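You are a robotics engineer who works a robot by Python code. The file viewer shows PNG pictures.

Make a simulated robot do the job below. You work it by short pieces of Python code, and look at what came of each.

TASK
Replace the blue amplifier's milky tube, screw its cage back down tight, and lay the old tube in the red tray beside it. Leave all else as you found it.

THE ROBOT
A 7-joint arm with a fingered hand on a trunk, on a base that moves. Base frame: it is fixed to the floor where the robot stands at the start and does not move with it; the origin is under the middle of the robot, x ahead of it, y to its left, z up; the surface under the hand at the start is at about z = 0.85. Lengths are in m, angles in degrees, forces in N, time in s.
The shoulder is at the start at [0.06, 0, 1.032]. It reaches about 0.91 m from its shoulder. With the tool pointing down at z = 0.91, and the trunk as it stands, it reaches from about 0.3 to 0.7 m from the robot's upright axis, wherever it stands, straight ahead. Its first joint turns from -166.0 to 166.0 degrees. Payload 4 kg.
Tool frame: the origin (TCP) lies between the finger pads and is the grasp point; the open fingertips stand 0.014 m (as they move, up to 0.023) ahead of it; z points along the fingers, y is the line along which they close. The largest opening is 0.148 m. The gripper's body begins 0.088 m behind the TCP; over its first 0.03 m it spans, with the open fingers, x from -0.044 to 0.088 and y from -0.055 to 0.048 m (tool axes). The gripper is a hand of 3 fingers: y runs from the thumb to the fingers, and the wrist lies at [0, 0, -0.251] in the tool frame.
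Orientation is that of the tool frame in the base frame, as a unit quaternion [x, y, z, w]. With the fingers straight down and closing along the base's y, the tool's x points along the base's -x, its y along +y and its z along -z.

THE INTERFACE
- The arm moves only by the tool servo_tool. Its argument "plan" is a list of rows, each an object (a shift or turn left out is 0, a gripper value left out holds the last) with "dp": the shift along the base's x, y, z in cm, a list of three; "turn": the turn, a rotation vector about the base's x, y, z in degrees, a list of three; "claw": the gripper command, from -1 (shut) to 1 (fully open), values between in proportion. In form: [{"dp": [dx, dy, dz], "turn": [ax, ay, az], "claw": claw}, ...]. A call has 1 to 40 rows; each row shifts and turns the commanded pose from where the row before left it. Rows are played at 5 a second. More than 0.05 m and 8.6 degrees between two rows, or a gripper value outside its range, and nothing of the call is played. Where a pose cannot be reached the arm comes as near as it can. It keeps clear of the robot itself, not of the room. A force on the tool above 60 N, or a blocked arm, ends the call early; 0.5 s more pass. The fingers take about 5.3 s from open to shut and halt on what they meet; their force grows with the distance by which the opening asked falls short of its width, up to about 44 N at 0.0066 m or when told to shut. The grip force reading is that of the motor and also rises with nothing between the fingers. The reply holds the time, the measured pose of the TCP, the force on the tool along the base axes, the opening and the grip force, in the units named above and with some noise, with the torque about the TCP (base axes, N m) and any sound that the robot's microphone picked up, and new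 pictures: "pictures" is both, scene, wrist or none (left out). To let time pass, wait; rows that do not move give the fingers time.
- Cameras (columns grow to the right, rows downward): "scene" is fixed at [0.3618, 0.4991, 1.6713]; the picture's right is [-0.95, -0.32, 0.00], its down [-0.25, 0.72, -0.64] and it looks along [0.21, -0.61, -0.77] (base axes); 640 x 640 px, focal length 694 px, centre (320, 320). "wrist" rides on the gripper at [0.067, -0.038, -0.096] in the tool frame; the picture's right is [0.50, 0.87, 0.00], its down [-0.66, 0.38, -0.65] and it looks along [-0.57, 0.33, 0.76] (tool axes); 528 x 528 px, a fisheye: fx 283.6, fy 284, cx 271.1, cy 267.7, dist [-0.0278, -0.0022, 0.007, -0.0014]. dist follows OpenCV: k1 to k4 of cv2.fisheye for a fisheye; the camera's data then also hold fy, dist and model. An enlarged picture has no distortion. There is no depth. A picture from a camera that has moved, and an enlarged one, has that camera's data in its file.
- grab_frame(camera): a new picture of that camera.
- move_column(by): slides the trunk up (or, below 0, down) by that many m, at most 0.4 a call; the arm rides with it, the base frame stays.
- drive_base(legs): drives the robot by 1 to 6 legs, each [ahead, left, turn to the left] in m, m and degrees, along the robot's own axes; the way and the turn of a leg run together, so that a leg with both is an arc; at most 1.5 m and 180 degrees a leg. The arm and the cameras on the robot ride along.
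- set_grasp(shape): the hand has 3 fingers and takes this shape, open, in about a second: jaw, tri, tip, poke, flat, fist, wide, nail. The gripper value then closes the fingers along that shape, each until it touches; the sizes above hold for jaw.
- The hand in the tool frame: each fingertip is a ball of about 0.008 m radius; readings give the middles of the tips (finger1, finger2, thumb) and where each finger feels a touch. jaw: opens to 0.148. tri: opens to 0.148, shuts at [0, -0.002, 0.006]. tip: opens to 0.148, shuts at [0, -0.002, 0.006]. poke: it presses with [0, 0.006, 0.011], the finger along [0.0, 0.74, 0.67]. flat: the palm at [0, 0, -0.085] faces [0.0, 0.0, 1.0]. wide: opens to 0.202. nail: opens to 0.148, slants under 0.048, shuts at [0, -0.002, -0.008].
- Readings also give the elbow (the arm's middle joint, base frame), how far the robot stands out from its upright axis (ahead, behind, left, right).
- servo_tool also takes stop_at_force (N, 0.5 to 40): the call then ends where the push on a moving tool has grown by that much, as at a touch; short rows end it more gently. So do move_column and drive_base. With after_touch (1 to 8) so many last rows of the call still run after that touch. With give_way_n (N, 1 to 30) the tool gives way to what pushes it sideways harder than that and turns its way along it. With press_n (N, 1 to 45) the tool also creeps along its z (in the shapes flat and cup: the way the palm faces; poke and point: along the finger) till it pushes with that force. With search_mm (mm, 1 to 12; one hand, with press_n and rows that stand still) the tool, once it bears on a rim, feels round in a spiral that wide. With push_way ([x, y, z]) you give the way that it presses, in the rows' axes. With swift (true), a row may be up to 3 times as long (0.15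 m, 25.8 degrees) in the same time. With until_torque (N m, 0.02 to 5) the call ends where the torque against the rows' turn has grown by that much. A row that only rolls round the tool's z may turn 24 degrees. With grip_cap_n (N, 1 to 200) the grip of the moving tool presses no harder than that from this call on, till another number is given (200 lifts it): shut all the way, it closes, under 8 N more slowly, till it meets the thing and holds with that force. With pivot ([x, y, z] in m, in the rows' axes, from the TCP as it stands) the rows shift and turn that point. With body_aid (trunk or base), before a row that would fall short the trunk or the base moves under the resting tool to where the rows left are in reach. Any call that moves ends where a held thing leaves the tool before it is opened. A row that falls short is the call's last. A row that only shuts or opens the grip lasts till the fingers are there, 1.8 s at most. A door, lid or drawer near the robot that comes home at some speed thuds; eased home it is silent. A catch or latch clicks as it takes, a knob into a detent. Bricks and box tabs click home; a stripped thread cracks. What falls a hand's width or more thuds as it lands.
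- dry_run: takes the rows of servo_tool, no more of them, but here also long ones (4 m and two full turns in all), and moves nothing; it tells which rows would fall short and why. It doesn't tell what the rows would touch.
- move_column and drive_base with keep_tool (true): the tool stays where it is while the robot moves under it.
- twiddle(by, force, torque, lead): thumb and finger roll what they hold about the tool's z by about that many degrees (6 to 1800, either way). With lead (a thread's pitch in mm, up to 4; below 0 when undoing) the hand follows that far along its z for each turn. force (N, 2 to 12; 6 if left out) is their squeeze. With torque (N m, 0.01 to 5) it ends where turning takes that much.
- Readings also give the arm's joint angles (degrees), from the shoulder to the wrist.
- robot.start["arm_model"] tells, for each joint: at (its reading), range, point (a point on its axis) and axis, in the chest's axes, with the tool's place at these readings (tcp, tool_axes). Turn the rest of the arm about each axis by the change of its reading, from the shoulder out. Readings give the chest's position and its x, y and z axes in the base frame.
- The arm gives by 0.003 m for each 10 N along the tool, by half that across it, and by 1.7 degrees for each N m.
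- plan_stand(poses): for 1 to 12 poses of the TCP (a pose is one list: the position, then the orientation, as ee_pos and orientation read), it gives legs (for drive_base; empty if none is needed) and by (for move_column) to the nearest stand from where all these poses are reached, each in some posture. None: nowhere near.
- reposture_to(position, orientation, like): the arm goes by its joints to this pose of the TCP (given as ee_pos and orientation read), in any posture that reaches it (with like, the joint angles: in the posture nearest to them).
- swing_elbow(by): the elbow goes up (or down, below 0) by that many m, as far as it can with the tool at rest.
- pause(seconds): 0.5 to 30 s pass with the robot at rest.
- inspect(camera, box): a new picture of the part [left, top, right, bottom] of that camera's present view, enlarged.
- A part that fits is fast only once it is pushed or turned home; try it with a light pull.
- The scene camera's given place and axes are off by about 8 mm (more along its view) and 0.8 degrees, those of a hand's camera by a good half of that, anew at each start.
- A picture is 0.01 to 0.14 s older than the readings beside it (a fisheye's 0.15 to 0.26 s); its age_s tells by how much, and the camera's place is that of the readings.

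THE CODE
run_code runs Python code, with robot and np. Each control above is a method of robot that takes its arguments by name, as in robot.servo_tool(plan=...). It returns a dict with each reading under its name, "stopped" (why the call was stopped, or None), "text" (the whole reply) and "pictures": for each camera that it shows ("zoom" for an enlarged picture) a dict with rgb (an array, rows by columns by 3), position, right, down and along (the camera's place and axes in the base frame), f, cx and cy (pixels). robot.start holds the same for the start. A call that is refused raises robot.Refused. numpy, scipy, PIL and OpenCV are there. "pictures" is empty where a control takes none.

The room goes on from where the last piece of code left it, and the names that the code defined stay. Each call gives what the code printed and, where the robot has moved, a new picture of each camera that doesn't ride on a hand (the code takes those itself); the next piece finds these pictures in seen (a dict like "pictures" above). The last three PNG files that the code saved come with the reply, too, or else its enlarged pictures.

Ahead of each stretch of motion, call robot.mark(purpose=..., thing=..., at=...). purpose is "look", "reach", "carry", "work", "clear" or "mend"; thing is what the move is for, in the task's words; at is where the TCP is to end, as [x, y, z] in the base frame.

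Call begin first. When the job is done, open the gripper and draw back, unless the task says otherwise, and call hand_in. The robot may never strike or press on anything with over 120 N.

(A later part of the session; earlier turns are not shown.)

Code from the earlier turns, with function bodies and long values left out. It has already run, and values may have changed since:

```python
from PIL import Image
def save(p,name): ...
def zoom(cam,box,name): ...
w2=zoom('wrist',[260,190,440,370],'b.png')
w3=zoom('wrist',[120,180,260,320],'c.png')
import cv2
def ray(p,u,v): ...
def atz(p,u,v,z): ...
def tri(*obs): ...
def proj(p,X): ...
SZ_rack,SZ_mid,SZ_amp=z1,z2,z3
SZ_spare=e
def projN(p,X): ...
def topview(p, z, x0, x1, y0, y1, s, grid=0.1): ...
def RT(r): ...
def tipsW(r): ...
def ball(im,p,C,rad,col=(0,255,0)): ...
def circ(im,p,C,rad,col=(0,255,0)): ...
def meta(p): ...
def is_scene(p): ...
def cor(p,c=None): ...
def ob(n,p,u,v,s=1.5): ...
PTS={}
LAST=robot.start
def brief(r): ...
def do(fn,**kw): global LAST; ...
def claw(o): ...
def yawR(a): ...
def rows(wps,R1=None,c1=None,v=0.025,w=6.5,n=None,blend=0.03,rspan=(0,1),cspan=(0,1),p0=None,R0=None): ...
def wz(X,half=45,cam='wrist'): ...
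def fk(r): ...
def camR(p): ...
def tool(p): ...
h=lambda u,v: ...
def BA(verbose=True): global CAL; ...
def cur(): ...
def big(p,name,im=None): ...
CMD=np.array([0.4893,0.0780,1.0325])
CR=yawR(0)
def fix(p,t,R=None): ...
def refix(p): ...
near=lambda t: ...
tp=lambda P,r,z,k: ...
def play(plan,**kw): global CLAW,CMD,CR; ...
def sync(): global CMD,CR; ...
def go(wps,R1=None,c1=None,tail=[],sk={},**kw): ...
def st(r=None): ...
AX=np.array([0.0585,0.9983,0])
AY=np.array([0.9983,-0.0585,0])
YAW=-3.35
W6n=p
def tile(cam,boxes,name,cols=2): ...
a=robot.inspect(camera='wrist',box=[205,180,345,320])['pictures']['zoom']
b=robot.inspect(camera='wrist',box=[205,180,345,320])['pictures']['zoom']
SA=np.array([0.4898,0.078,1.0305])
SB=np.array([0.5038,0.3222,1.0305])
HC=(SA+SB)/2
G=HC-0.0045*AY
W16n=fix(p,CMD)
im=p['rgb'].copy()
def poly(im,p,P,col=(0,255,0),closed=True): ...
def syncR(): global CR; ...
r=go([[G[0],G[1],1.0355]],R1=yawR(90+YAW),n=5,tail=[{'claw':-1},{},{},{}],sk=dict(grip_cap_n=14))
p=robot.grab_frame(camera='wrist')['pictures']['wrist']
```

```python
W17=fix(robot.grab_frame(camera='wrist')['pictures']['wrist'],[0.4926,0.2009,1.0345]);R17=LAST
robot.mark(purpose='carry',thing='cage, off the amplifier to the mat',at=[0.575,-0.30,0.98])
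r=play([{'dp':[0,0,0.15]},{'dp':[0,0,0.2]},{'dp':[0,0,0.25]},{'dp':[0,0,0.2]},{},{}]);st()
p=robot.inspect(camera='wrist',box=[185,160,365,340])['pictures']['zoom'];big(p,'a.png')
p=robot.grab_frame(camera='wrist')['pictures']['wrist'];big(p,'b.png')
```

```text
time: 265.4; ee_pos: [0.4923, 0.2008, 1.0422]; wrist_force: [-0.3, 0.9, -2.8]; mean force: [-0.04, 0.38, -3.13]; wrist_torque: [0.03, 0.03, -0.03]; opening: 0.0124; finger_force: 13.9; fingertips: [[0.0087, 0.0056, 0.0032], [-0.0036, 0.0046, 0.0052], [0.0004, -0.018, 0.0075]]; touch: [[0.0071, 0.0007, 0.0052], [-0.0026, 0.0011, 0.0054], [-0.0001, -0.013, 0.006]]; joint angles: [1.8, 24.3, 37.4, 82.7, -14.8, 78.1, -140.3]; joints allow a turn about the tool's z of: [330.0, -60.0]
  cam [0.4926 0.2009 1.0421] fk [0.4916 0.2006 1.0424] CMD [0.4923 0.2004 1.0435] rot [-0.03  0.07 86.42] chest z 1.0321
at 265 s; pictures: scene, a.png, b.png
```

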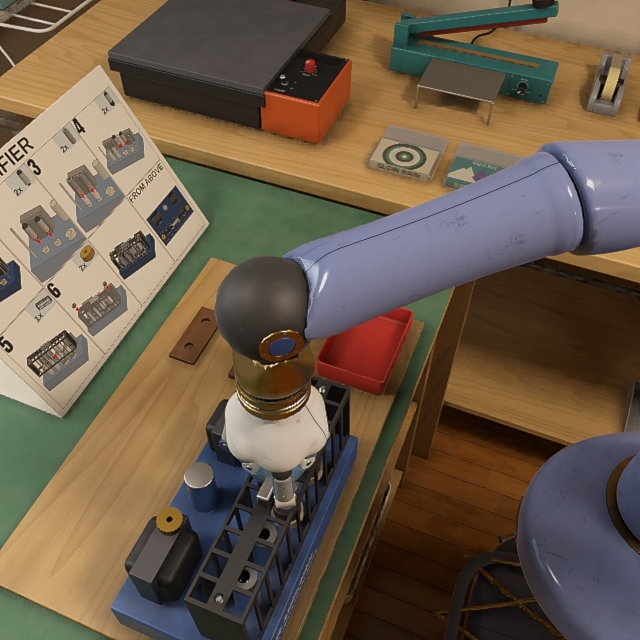

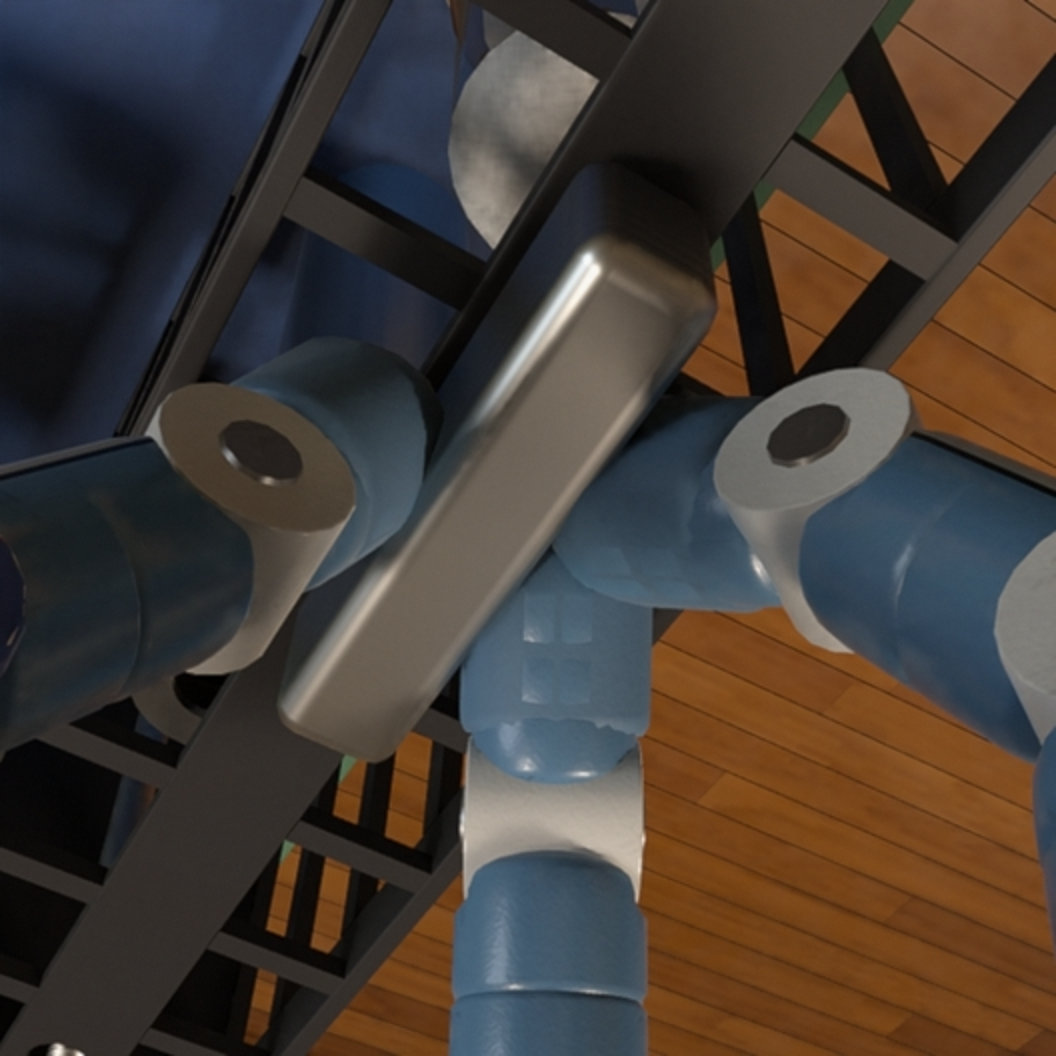

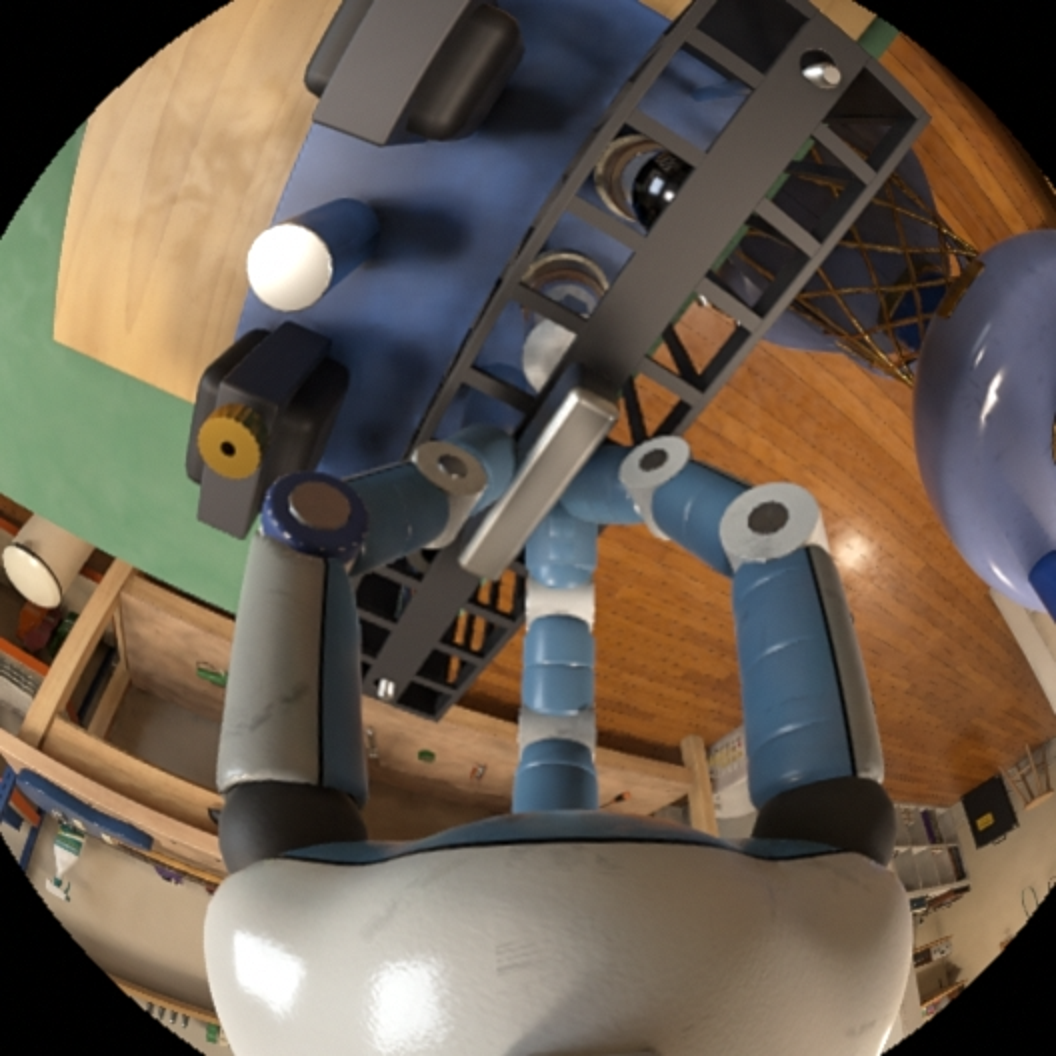

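```python
r=go([[CMD[0],CMD[1],1.182]],v=0.008,sk=dict(stop_at_force=3.5));st()
p=robot.inspect(camera='wrist',box=[185,160,365,340])['pictures']['zoom'];big(p,'a.png')
p=robot.grab_frame(camera='wrist')['pictures']['wrist'];big(p,'b.png');W18=p
PK=np.array([0.575,-0.30,0])
plan=rows([[0.515,-0.02,1.175],[PK[0],PK[1],1.07],[PK[0],PK[1],1.0]],R1=yawR(YAW),p0=CMD,R0=CR,n=40,blend=0.06,rspan=(0.05,0.88))
print(robot.dry_run(plan=plan)['text'])
```

```text
time: 272.1; ee_pos: [0.4934, 0.2008, 1.183]; wrist_force: [0.5, -0.2, -2.5]; wrist_torque: [-0.01, 0.01, 0.02]; opening: 0.0125; finger_force: 13.8; fingertips: [[0.0092, 0.0043, 0.0034], [-0.0032, 0.005, 0.0053], [0.0004, -0.018, 0.0075]]; touch: [[0.0081, 0.0001, 0.0045], [-0.0031, 0.0001, 0.0048], [0.0004, -0.0138, 0.0063]]; joint angles: [-4.6, 27.1, 37.7, 52.7, -16.8, 104.6, -141.8]; joints allow a turn about the tool's z of: [330.0, -30.0]
  cam [0.494  0.202  1.1805] fk [0.4927 0.2015 1.1825] CMD [0.4923 0.2004 1.182 ] rot [-0.07  0.06 86.56] chest z 1.0321
every row is in reach
fingertips at the last pose, as now bent (base frame): [[0.565, -0.295, 0.997], [0.578, -0.295, 0.995], [0.574, -0.318, 0.993]]
at 272 s; pictures: scene, a.png, b.png
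```

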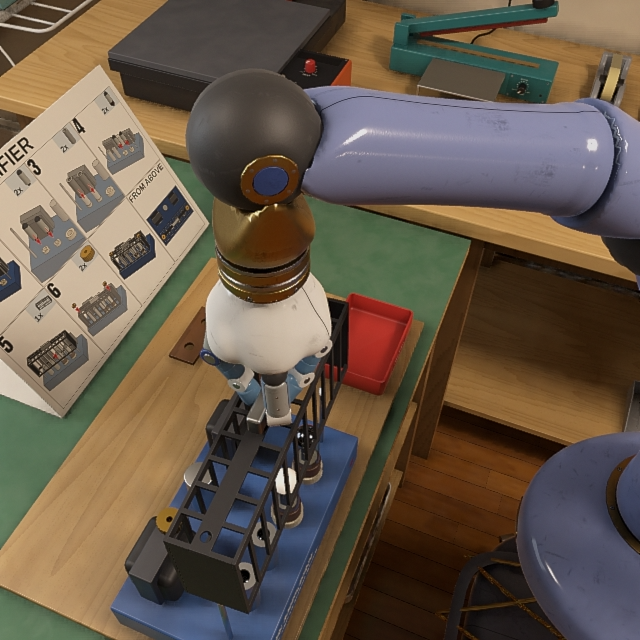

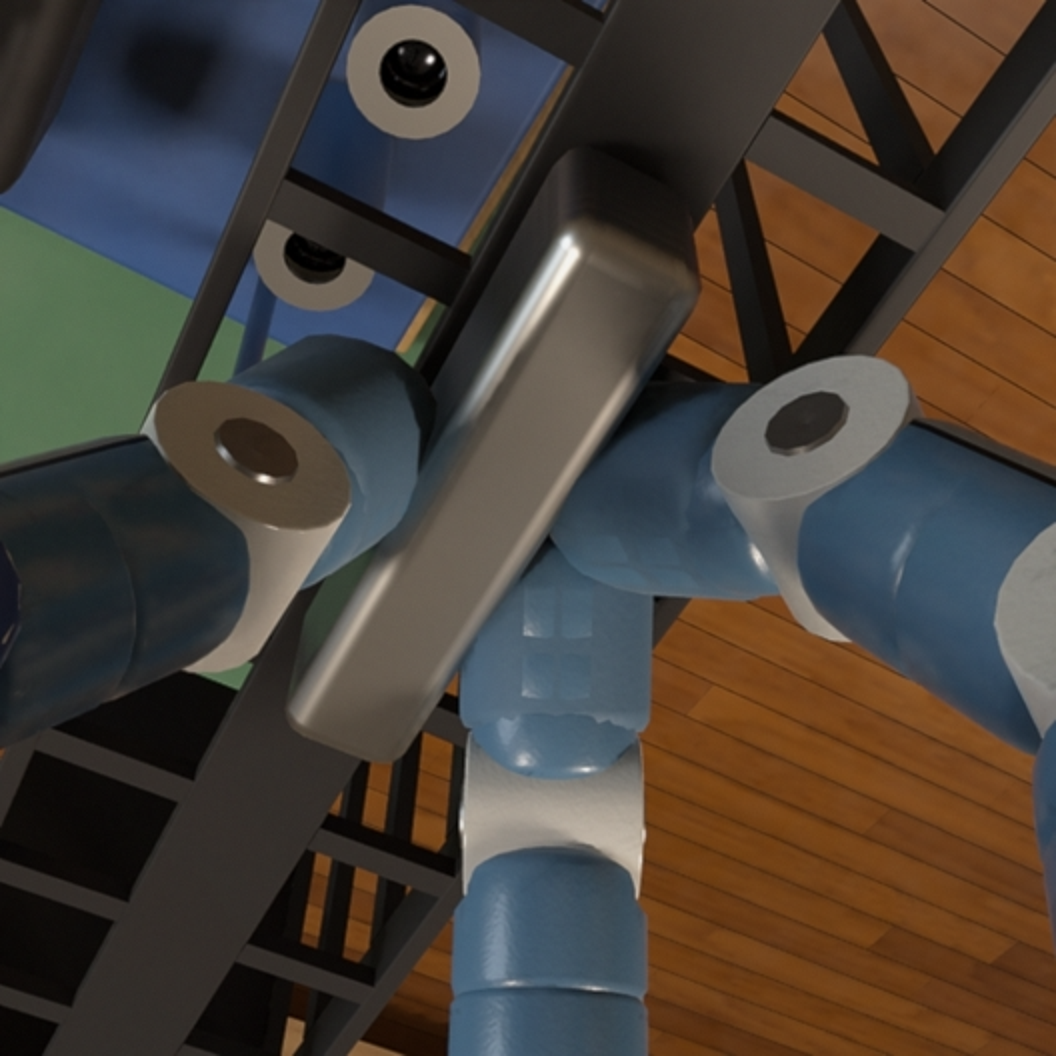

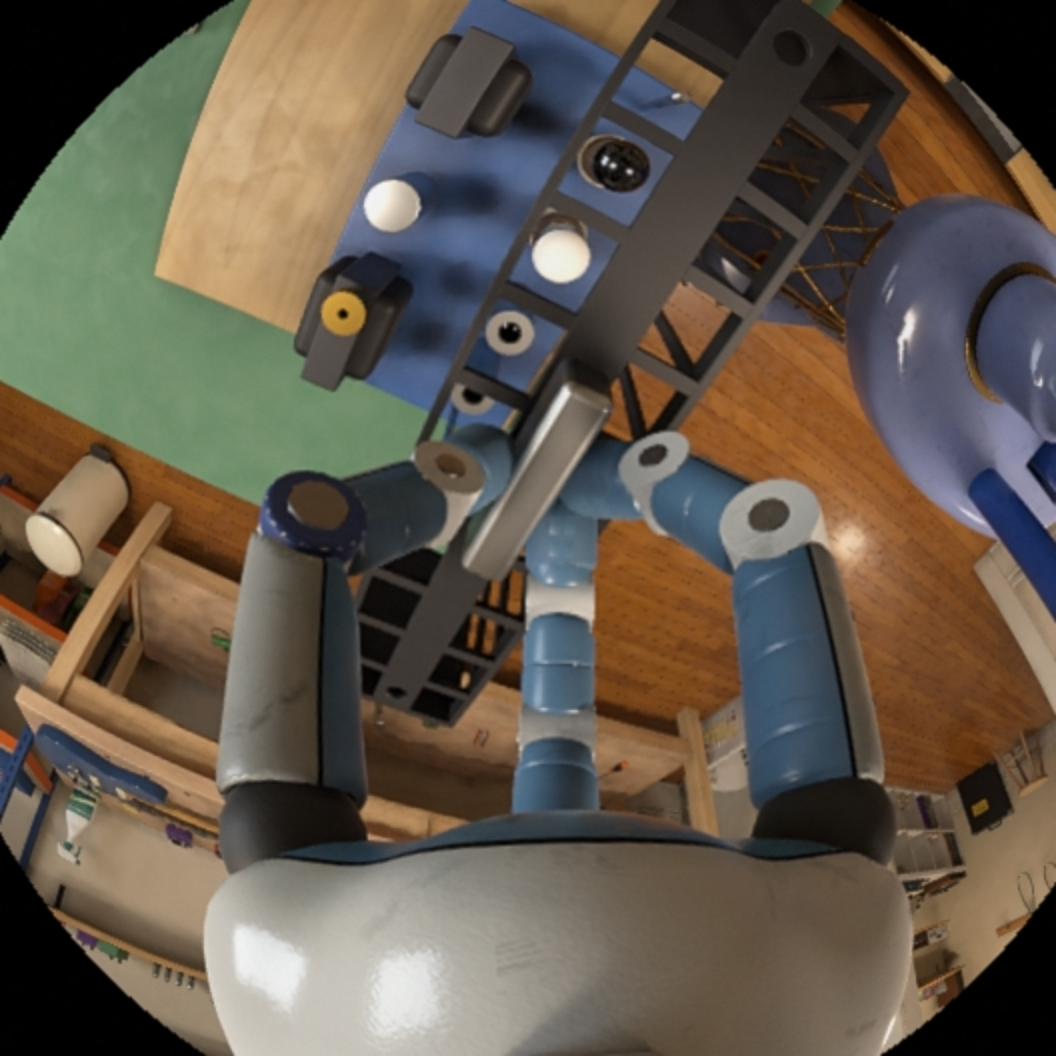

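```python
W6f=fix(W6n,[0.4935,0.0813,1.0585])
print('chassis top',tri((cor(refix(w2)),35,285),(cor(W6f),*h(613,147))),'bottom',tri((cor(refix(w2)),32,232),(cor(W6f),*h(712,120))))
sync()
W18z=fix(robot.inspect(camera='wrist',box=[245,40,365,160])['pictures']['zoom'],CMD)
PK=np.array([0.575,-0.293,0])
robot.mark(purpose='carry',thing='cage, off the amplifier to the mat',at=[PK[0],PK[1],0.98])
r=go([[0.515,-0.02,1.178],[PK[0],PK[1],1.075],[PK[0],PK[1],1.005]],R1=yawR(-6.5),n=40,blend=0.06,rspan=(0.05,0.88));st()
p=robot.grab_frame(camera='wrist')['pictures']['wrist'];big(p,'b.png');W19=p
big(W18z,'a.png')
S19=zoom('scene',[245,415,365,535],'c.png')
```

```text
chassis top (array([0.6145, 0.0491, 0.9186]), [0.0001619152225294455, 0.00016191522252935171]) bottom (array([0.6144, 0.0477, 0.8704]), [0.000701333824239899, 0.0007013338242399984])
time: 280.4; ee_pos: [0.5765, -0.2933, 1.0043]; wrist_force: [-0.3, 0.4, -3.5]; wrist_torque: [0.03, 0.01, 0.02]; opening: 0.0125; finger_force: 13.4; fingertips: [[0.0092, 0.0043, 0.0034], [-0.0032, 0.005, 0.0053], [0.0004, -0.018, 0.0075]]; touch: [[0.0081, -0.0004, 0.0044], [-0.0028, -0.0006, 0.005], [-0.0001, -0.0133, 0.006]]; joint angles: [34.3, 46.5, 10.8, 47.3, -7.4, 86.7, -109.8]; joints allow a turn about the tool's z of: [300.0, -70.0]
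  cam [ 0.5776 -0.2938  1.0034] fk [ 0.5758 -0.2931  1.0038] CMD [ 0.575 -0.293  1.005] rot [ 0.34 -0.16 -6.62] chest z 1.0321
at 280 s; pictures: scene, b.png, a.png, c.png
```

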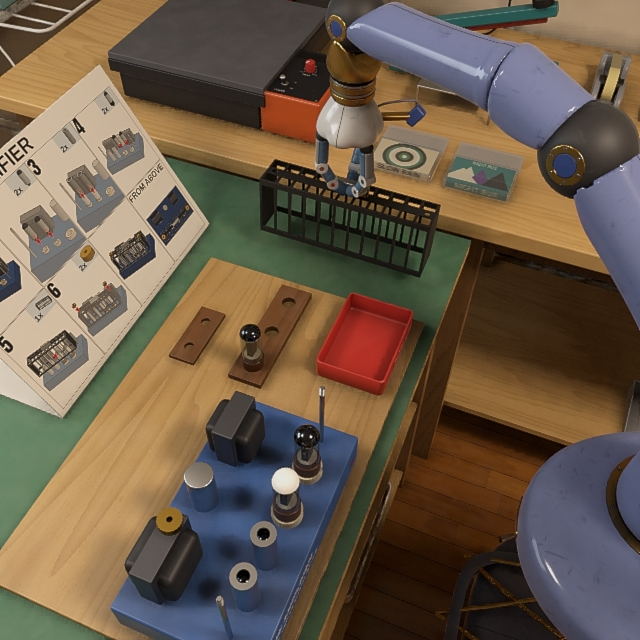

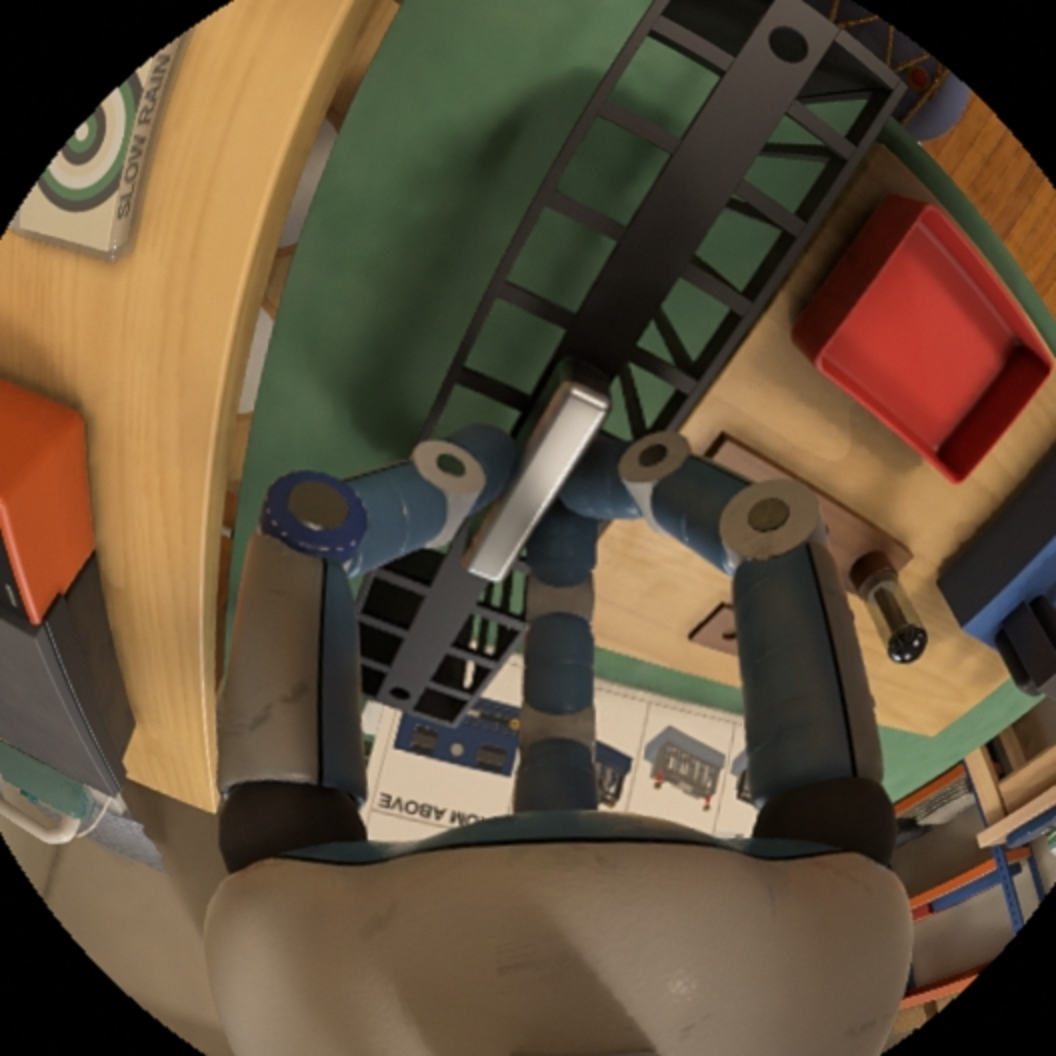

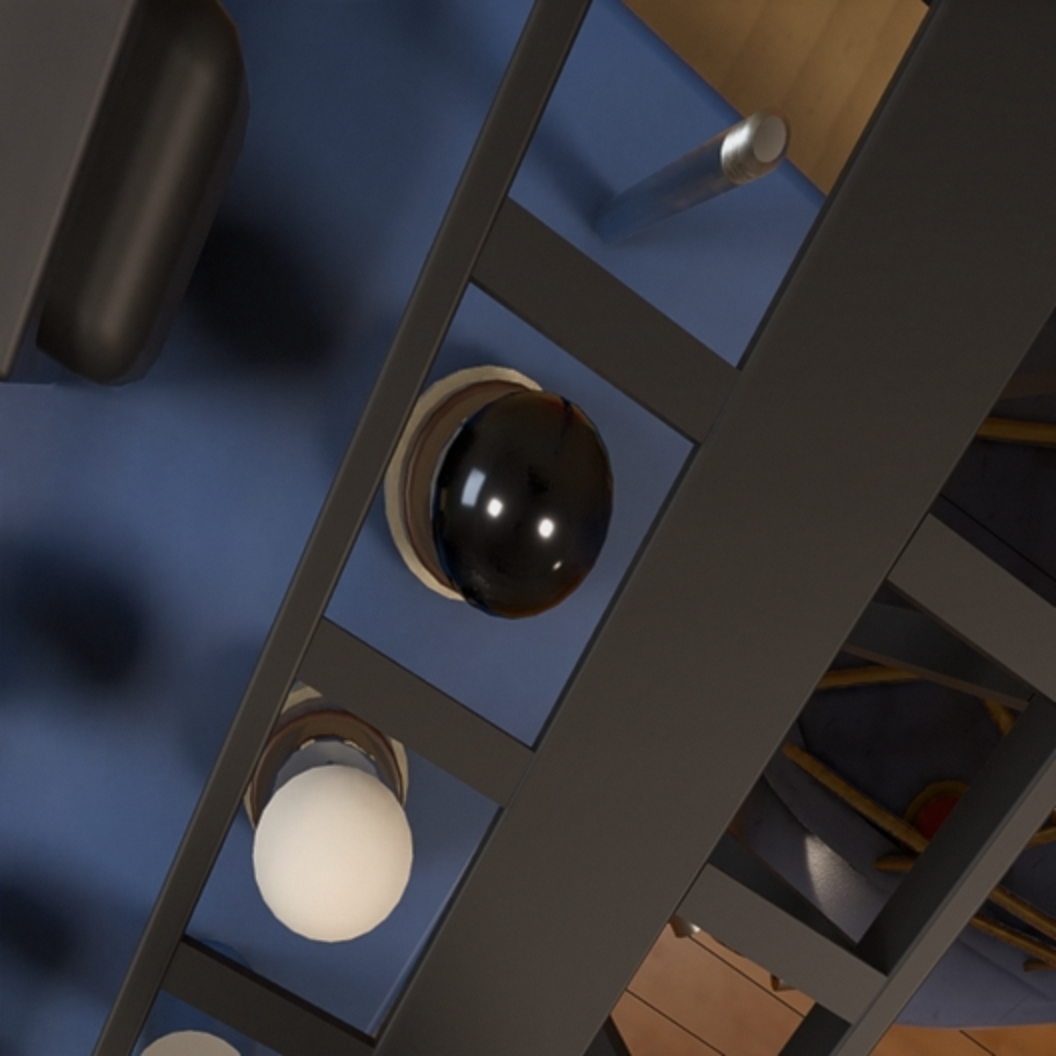

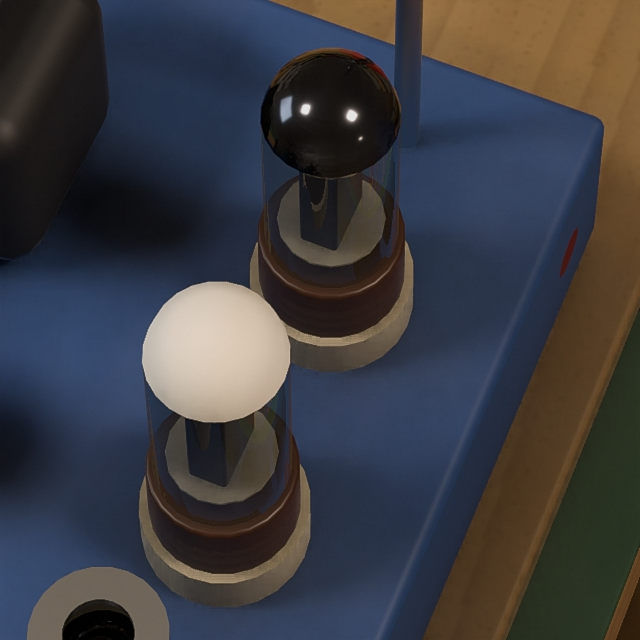

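```python
sync()
W19t=fix(robot.inspect(camera='wrist',box=[385,95,528,245])['pictures']['zoom'],CMD);W19s=fix(robot.inspect(camera='wrist',box=[405,262,485,342])['pictures']['zoom'],CMD)
save(W19t,'a.png');big(W19s,'b.png');print(W19t['rgb'].shape)
r=play([{'dp':[0,0,-0.3]}]+[{'dp':[0,0,-0.5]}]*4+[{'dp':[0,0,-0.3]}]+[{'dp':[0,0,-0.15]}]*16,stop_at_force=3.0);st()
S20=zoom('scene',[220,270,430,400],'c.png');print(S20['rgb'].shape)
```

```text
(528, 528, 3)
time: 283.8; ee_pos: [0.5755, -0.2935, 0.9696]; wrist_force: [0.2, 0.4, -1.1]; wrist_torque: [0.01, -0.01, -0.01]; opening: 0.0125; finger_force: 14.5; fingertips: [[0.0092, 0.0043, 0.0034], [-0.0032, 0.005, 0.0053], [0.0004, -0.018, 0.0075]]; touch: [[0.0081, -0.0005, 0.0054], [-0.0032, 0.0003, 0.0048], [-0.0004, -0.0135, 0.007]]; joint angles: [34.8, 46.3, 10.7, 53.9, -7.5, 80.3, -109.5]; joints allow a turn about the tool's z of: [300.0, -70.0]; stopped in row 15: the force on the tool changed by as much as was asked; the commanded pose now lies on the row's line, as far along as the tool got
  cam [ 0.5748 -0.2933  0.968 ] fk [ 0.5746 -0.2936  0.9688] CMD [ 0.5749 -0.2935  0.9688] rot [ 0.29 -0.12 -6.61] chest z 1.0321
(640, 640, 3)
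at 284 s; pictures: scene, a.png, b.png, c.png
```

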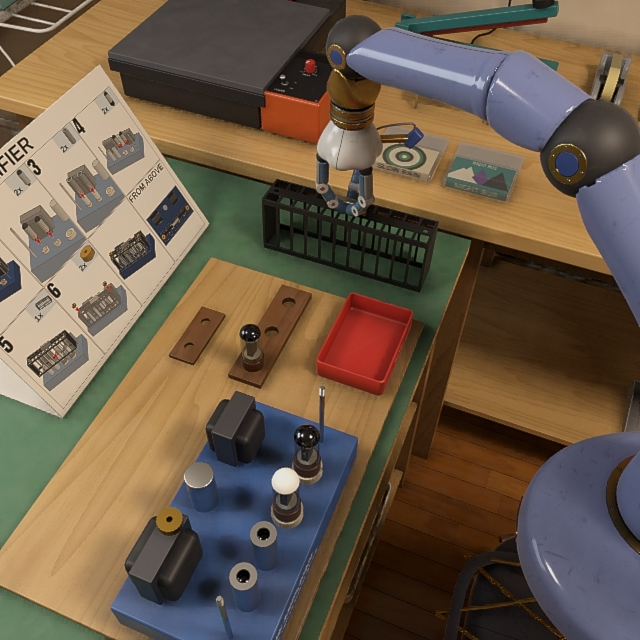

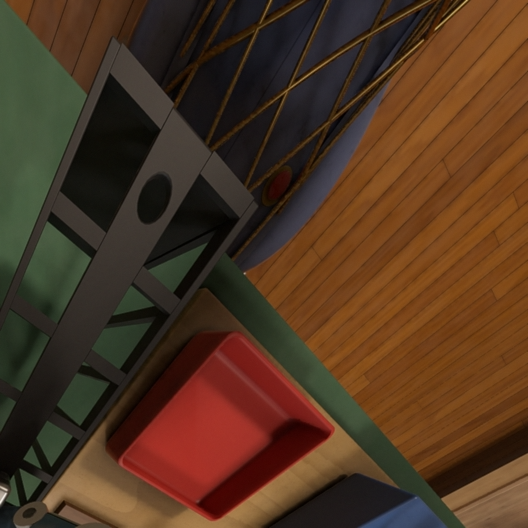

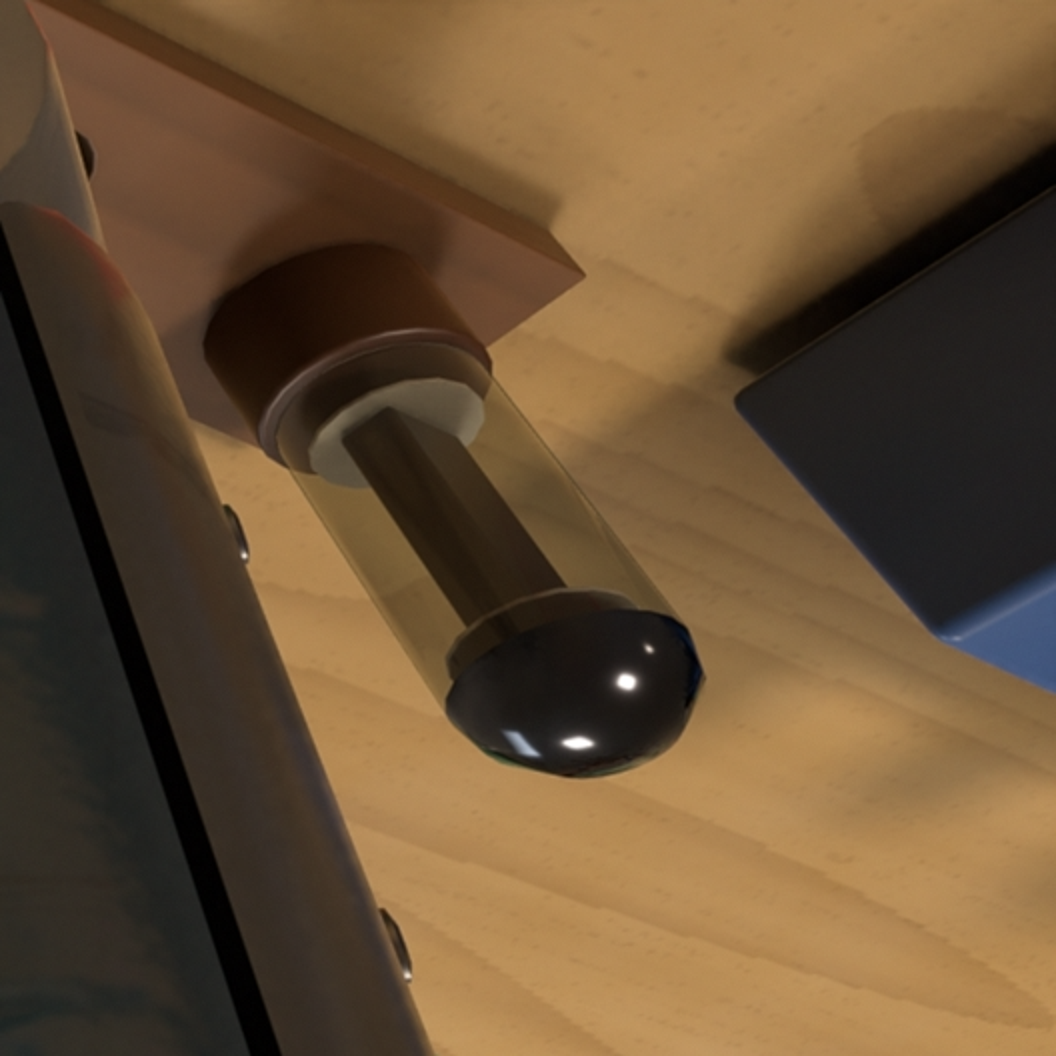

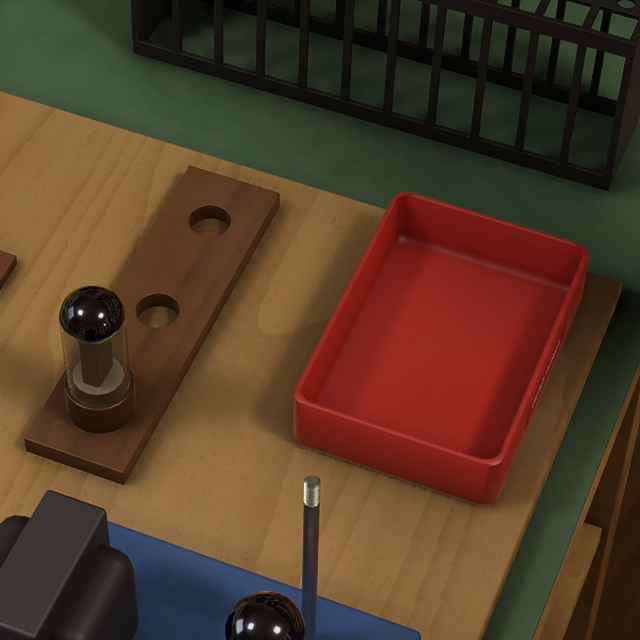

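```python
r=play([{'dp':[0,0,-0.07]},{'dp':[0,0,-0.06]}]);st();CAGE_T=CMD.copy()
robot.mark(purpose='clear',thing='cage',at=[CMD[0],CMD[1],1.02])
r=play([{'claw':claw(0.042)}]);st()
S21=zoom('scene',[255,140,445,330],'c.png')
print('milky dome',tri((cor(S19),216.5,353),(cor(W18z),*h(333,853))))
print('good dome',tri((cor(S19),331,116),(cor(W18z),*h(522,503))))
print('studA',tri((cor(S20),311,482),(cor(W18z),*h(769,139))))
print('spare dome',tri((cor(SZ_spare),284,190),(cor(W19s),*h(576,680)),(cor(refix(w3)),390,397)))
print('rack c3',tri((cor(SZ_spare),367,599),(cor(W19s),*h(585,274))),'bottom',tri((cor(SZ_spare),366,632),(cor(W19s),*h(549,230))))
print('h3',2*PTS['h2']-PTS['h1'])
TR=[]
for a,b in [((401,194),(121,463)),((586,248),(236,333)),((496,464),(333,431)),((296,397),(213,519))]:
    X=tri((cor(S20),*a),(cor(W19t),*b));print('tray',X);TR.append(X[0])
def tubeov(p,xy,zb):
    im=p['rgb'].copy();q=cor(p)
    circ(im,q,[*xy,zb],0.016);circ(im,q,[*xy,zb+0.018],0.016);circ(im,q,[*xy,zb+0.068],0.0145,(255,0,0));return im
TM=tri((cor(S19),216.5,353),(cor(W18z),*h(333,853)))[0];TS=(2*PTS['h2']-PTS['h1'])
Image.fromarray(np.hstack([tubeov(S19,TM[:2],0.928),tubeov(SZ_spare,TS[:2],0.874)])).save('a.png');big(W19s,'b.png',tubeov(W19s,TS[:2],0.874))
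```

```text
time: 284.3; ee_pos: [0.5755, -0.2935, 0.9696]; wrist_force: [0.1, -0.5, -1.8]; wrist_torque: [0.02, 0.01, 0.03]; opening: 0.0125; finger_force: 14.1; fingertips: [[0.0092, 0.0043, 0.0034], [-0.0032, 0.005, 0.0053], [0.0004, -0.018, 0.0075]]; touch: [[0.0081, 0.0002, 0.0054], [-0.003, 0.0003, 0.0042], [0.0003, -0.0133, 0.0059]]; joint angles: [34.8, 46.3, 10.7, 53.9, -7.5, 80.3, -109.5]; joints allow a turn about the tool's z of: [300.0, -70.0]
  cam [ 0.5748 -0.2933  0.968 ] fk [ 0.5746 -0.2936  0.9688] CMD [ 0.5749 -0.2935  0.9675] rot [ 0.3  -0.12 -6.61] chest z 1.0321
time: 286.0; ee_pos: [0.575, -0.2942, 0.969]; wrist_force: [-0.2, -0.2, 0.4]; mean force: [-0.17, 0.47, 0.21]; wrist_torque: [-0.06, 0.02, -0.03]; opening: 0.0423; finger_force: 0.1; fingertips: [[0.0255, 0.014, 0.0065], [-0.0259, 0.0155, 0.0063], [-0.0006, -0.0299, 0.0064]]; joint angles: [34.8, 46.4, 10.7, 53.9, -7.5, 80.2, -109.6]; joints allow a turn about the tool's z of: [300.0, -70.0]
  cam [ 0.5748 -0.2936  0.9673] fk [ 0.5748 -0.2936  0.9678] CMD [ 0.5749 -0.2935  0.9675] rot [ 0.24 -0.19 -6.63] chest z 1.0321
milky dome (array([0.4963, 0.1807, 0.9954]), [0.0007196727226212592, 0.000719672722621091])
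good dome (array([0.4931, 0.1228, 0.9946]), [0.0008640055973542995, 0.0008640055973542787])
studA (array([0.4904, 0.0797, 1.0304]), [0.0005561642950482704, 0.0005561642950481432])
spare dome (array([ 0.6278, -0.033 ,  0.9383]), [0.00014964307934525333, 0.0007881192518285431, 0.000743628253555452])
rack c3 (array([ 0.6051, -0.0034,  0.8702]), [3.831139432328357e-05, 3.831139432322543e-05]) bottom (array([ 0.6054, -0.003 ,  0.8603]), [0.00036951444431560816, 0.0003695144443156446])
h3 [ 0.6275 -0.0328  0.8736]
tray (array([ 0.5314, -0.1839,  0.8969]), [0.00048792717780841847, 0.0004879271778084756])
tray (array([ 0.4375, -0.1795,  0.8968]), [0.0004867425687317141, 0.0004867425687318984])
tray (array([ 0.4447, -0.0468,  0.8931]), [3.2843729195428e-05, 3.284372919547245e-05])
tray (array([ 0.54  , -0.053 ,  0.8926]), [0.00027367033844928406, 0.0002736703384493507])
at 286 s; pictures: scene, c.png, a.png, b.png
```

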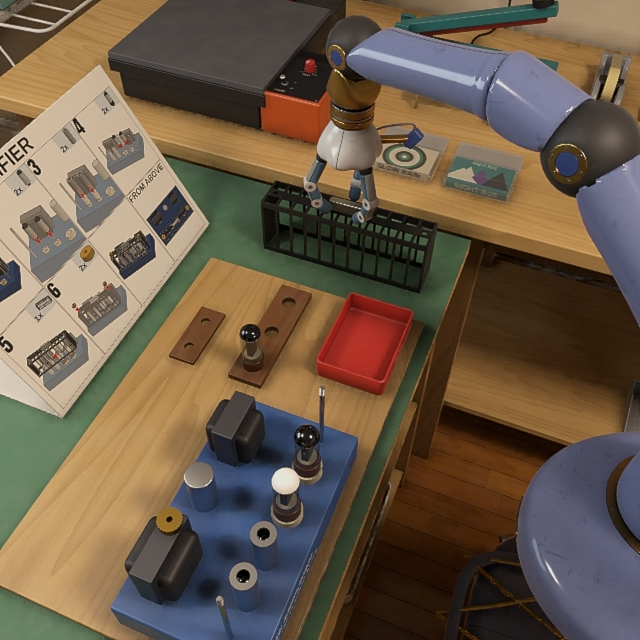

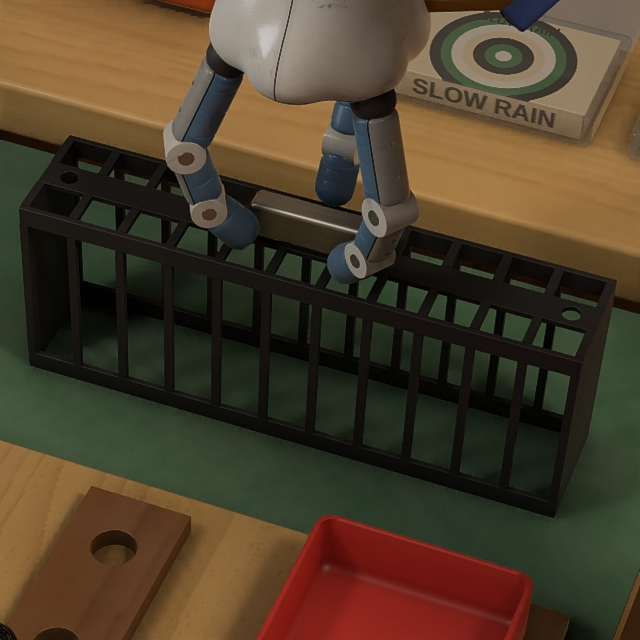

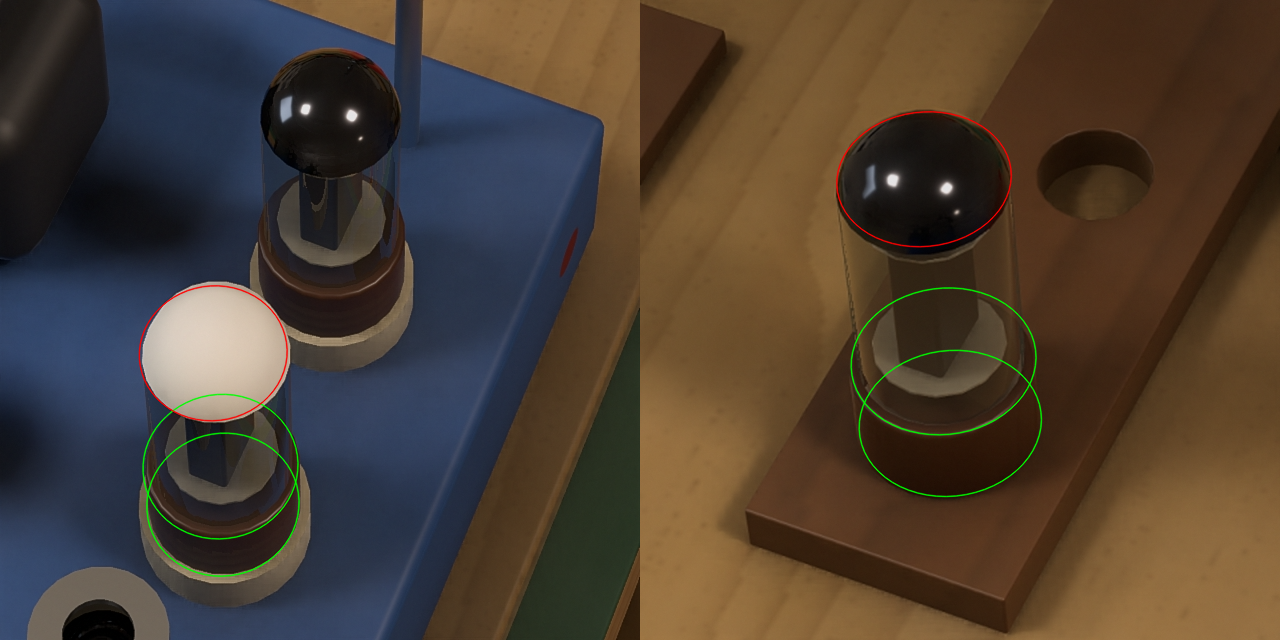

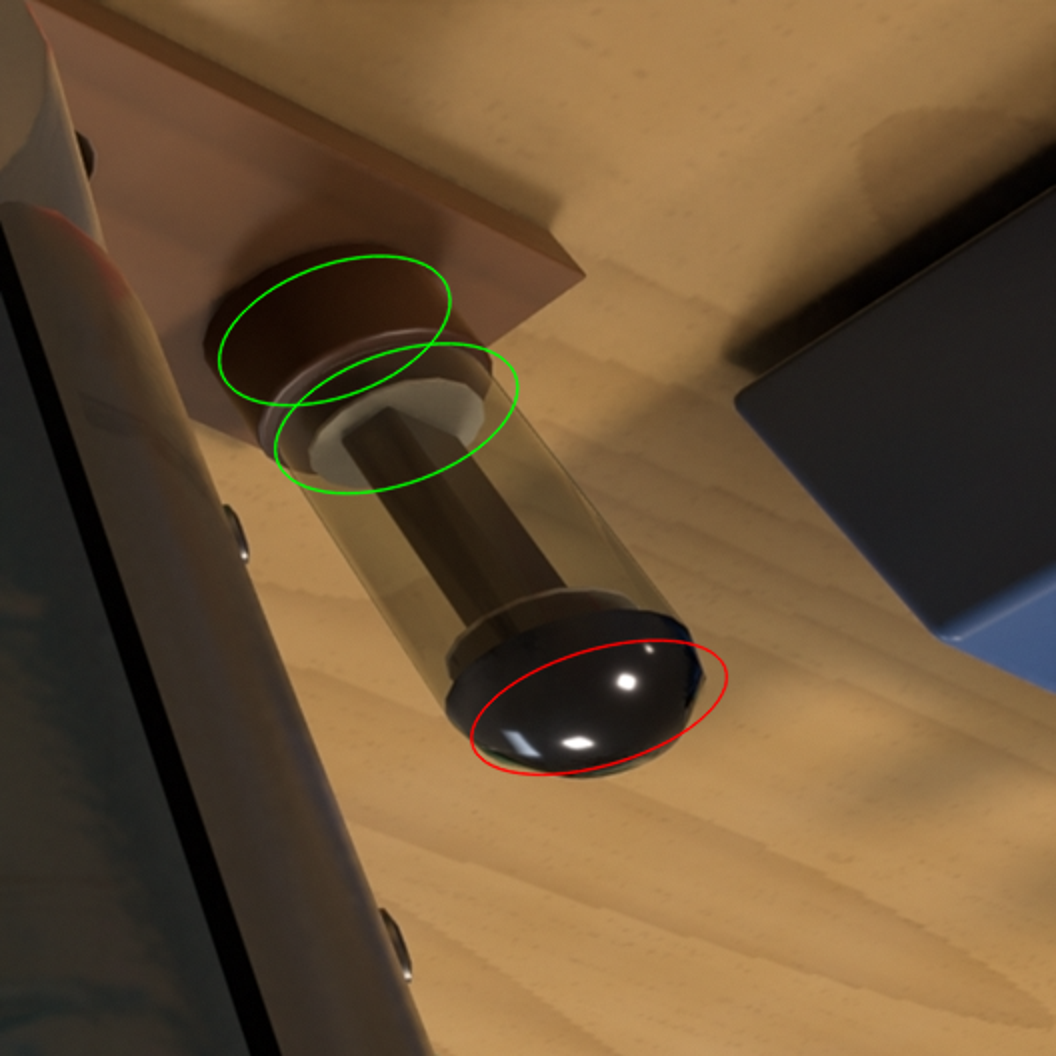

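```python
CAGE_T=np.array([0.5749,-0.2936,0.9678]);W21=fix(robot.grab_frame(camera='wrist')['pictures']['wrist'],CAGE_T)
TM=np.array([0.4957,0.1797])
robot.mark(purpose='reach',thing='milky tube',at=[*TM,0.981])
syncR()
r=go([[CMD[0]-0.005,CMD[1]+0.003,1.03],[0.52,-0.05,1.085],[*TM,1.08],[*TM,1.026]],R1=yawR(-90+YAW),c1=claw(0.044),v=0.04,blend=0.04,rspan=(0.08,0.92));st()
sync()
p=robot.inspect(camera='wrist',box=[185,100,365,280])['pictures']['zoom'];W22=fix(p,CMD);big(p,'a.png',tubeov(W22,TM,0.927))
S22=zoom('scene',[220,400,370,550],'b.png')
```

```text
time: 290.7; ee_pos: [0.4981, 0.1809, 1.0246]; wrist_force: [0.1, 0.1, 0.0]; wrist_torque: [0.01, 0.03, 0.0]; opening: 0.043; finger_force: 0.0; fingertips: [[0.0255, 0.014, 0.0065], [-0.025, 0.0151, 0.0061], [0.0003, -0.0304, 0.007]]; joint angles: [-14.2, 20.6, 11.0, 86.5, -4.2, 73.1, 29.0]; joints allow a turn about the tool's z of: [150.0, -240.0]
  cam [0.4967 0.18   1.025 ] fk [0.4962 0.1801 1.0249] CMD [0.4957 0.1797 1.026 ] rot [  0.17  -0.33 -93.26] chest z 1.0321
at 291 s; pictures: scene, a.png, b.png
```

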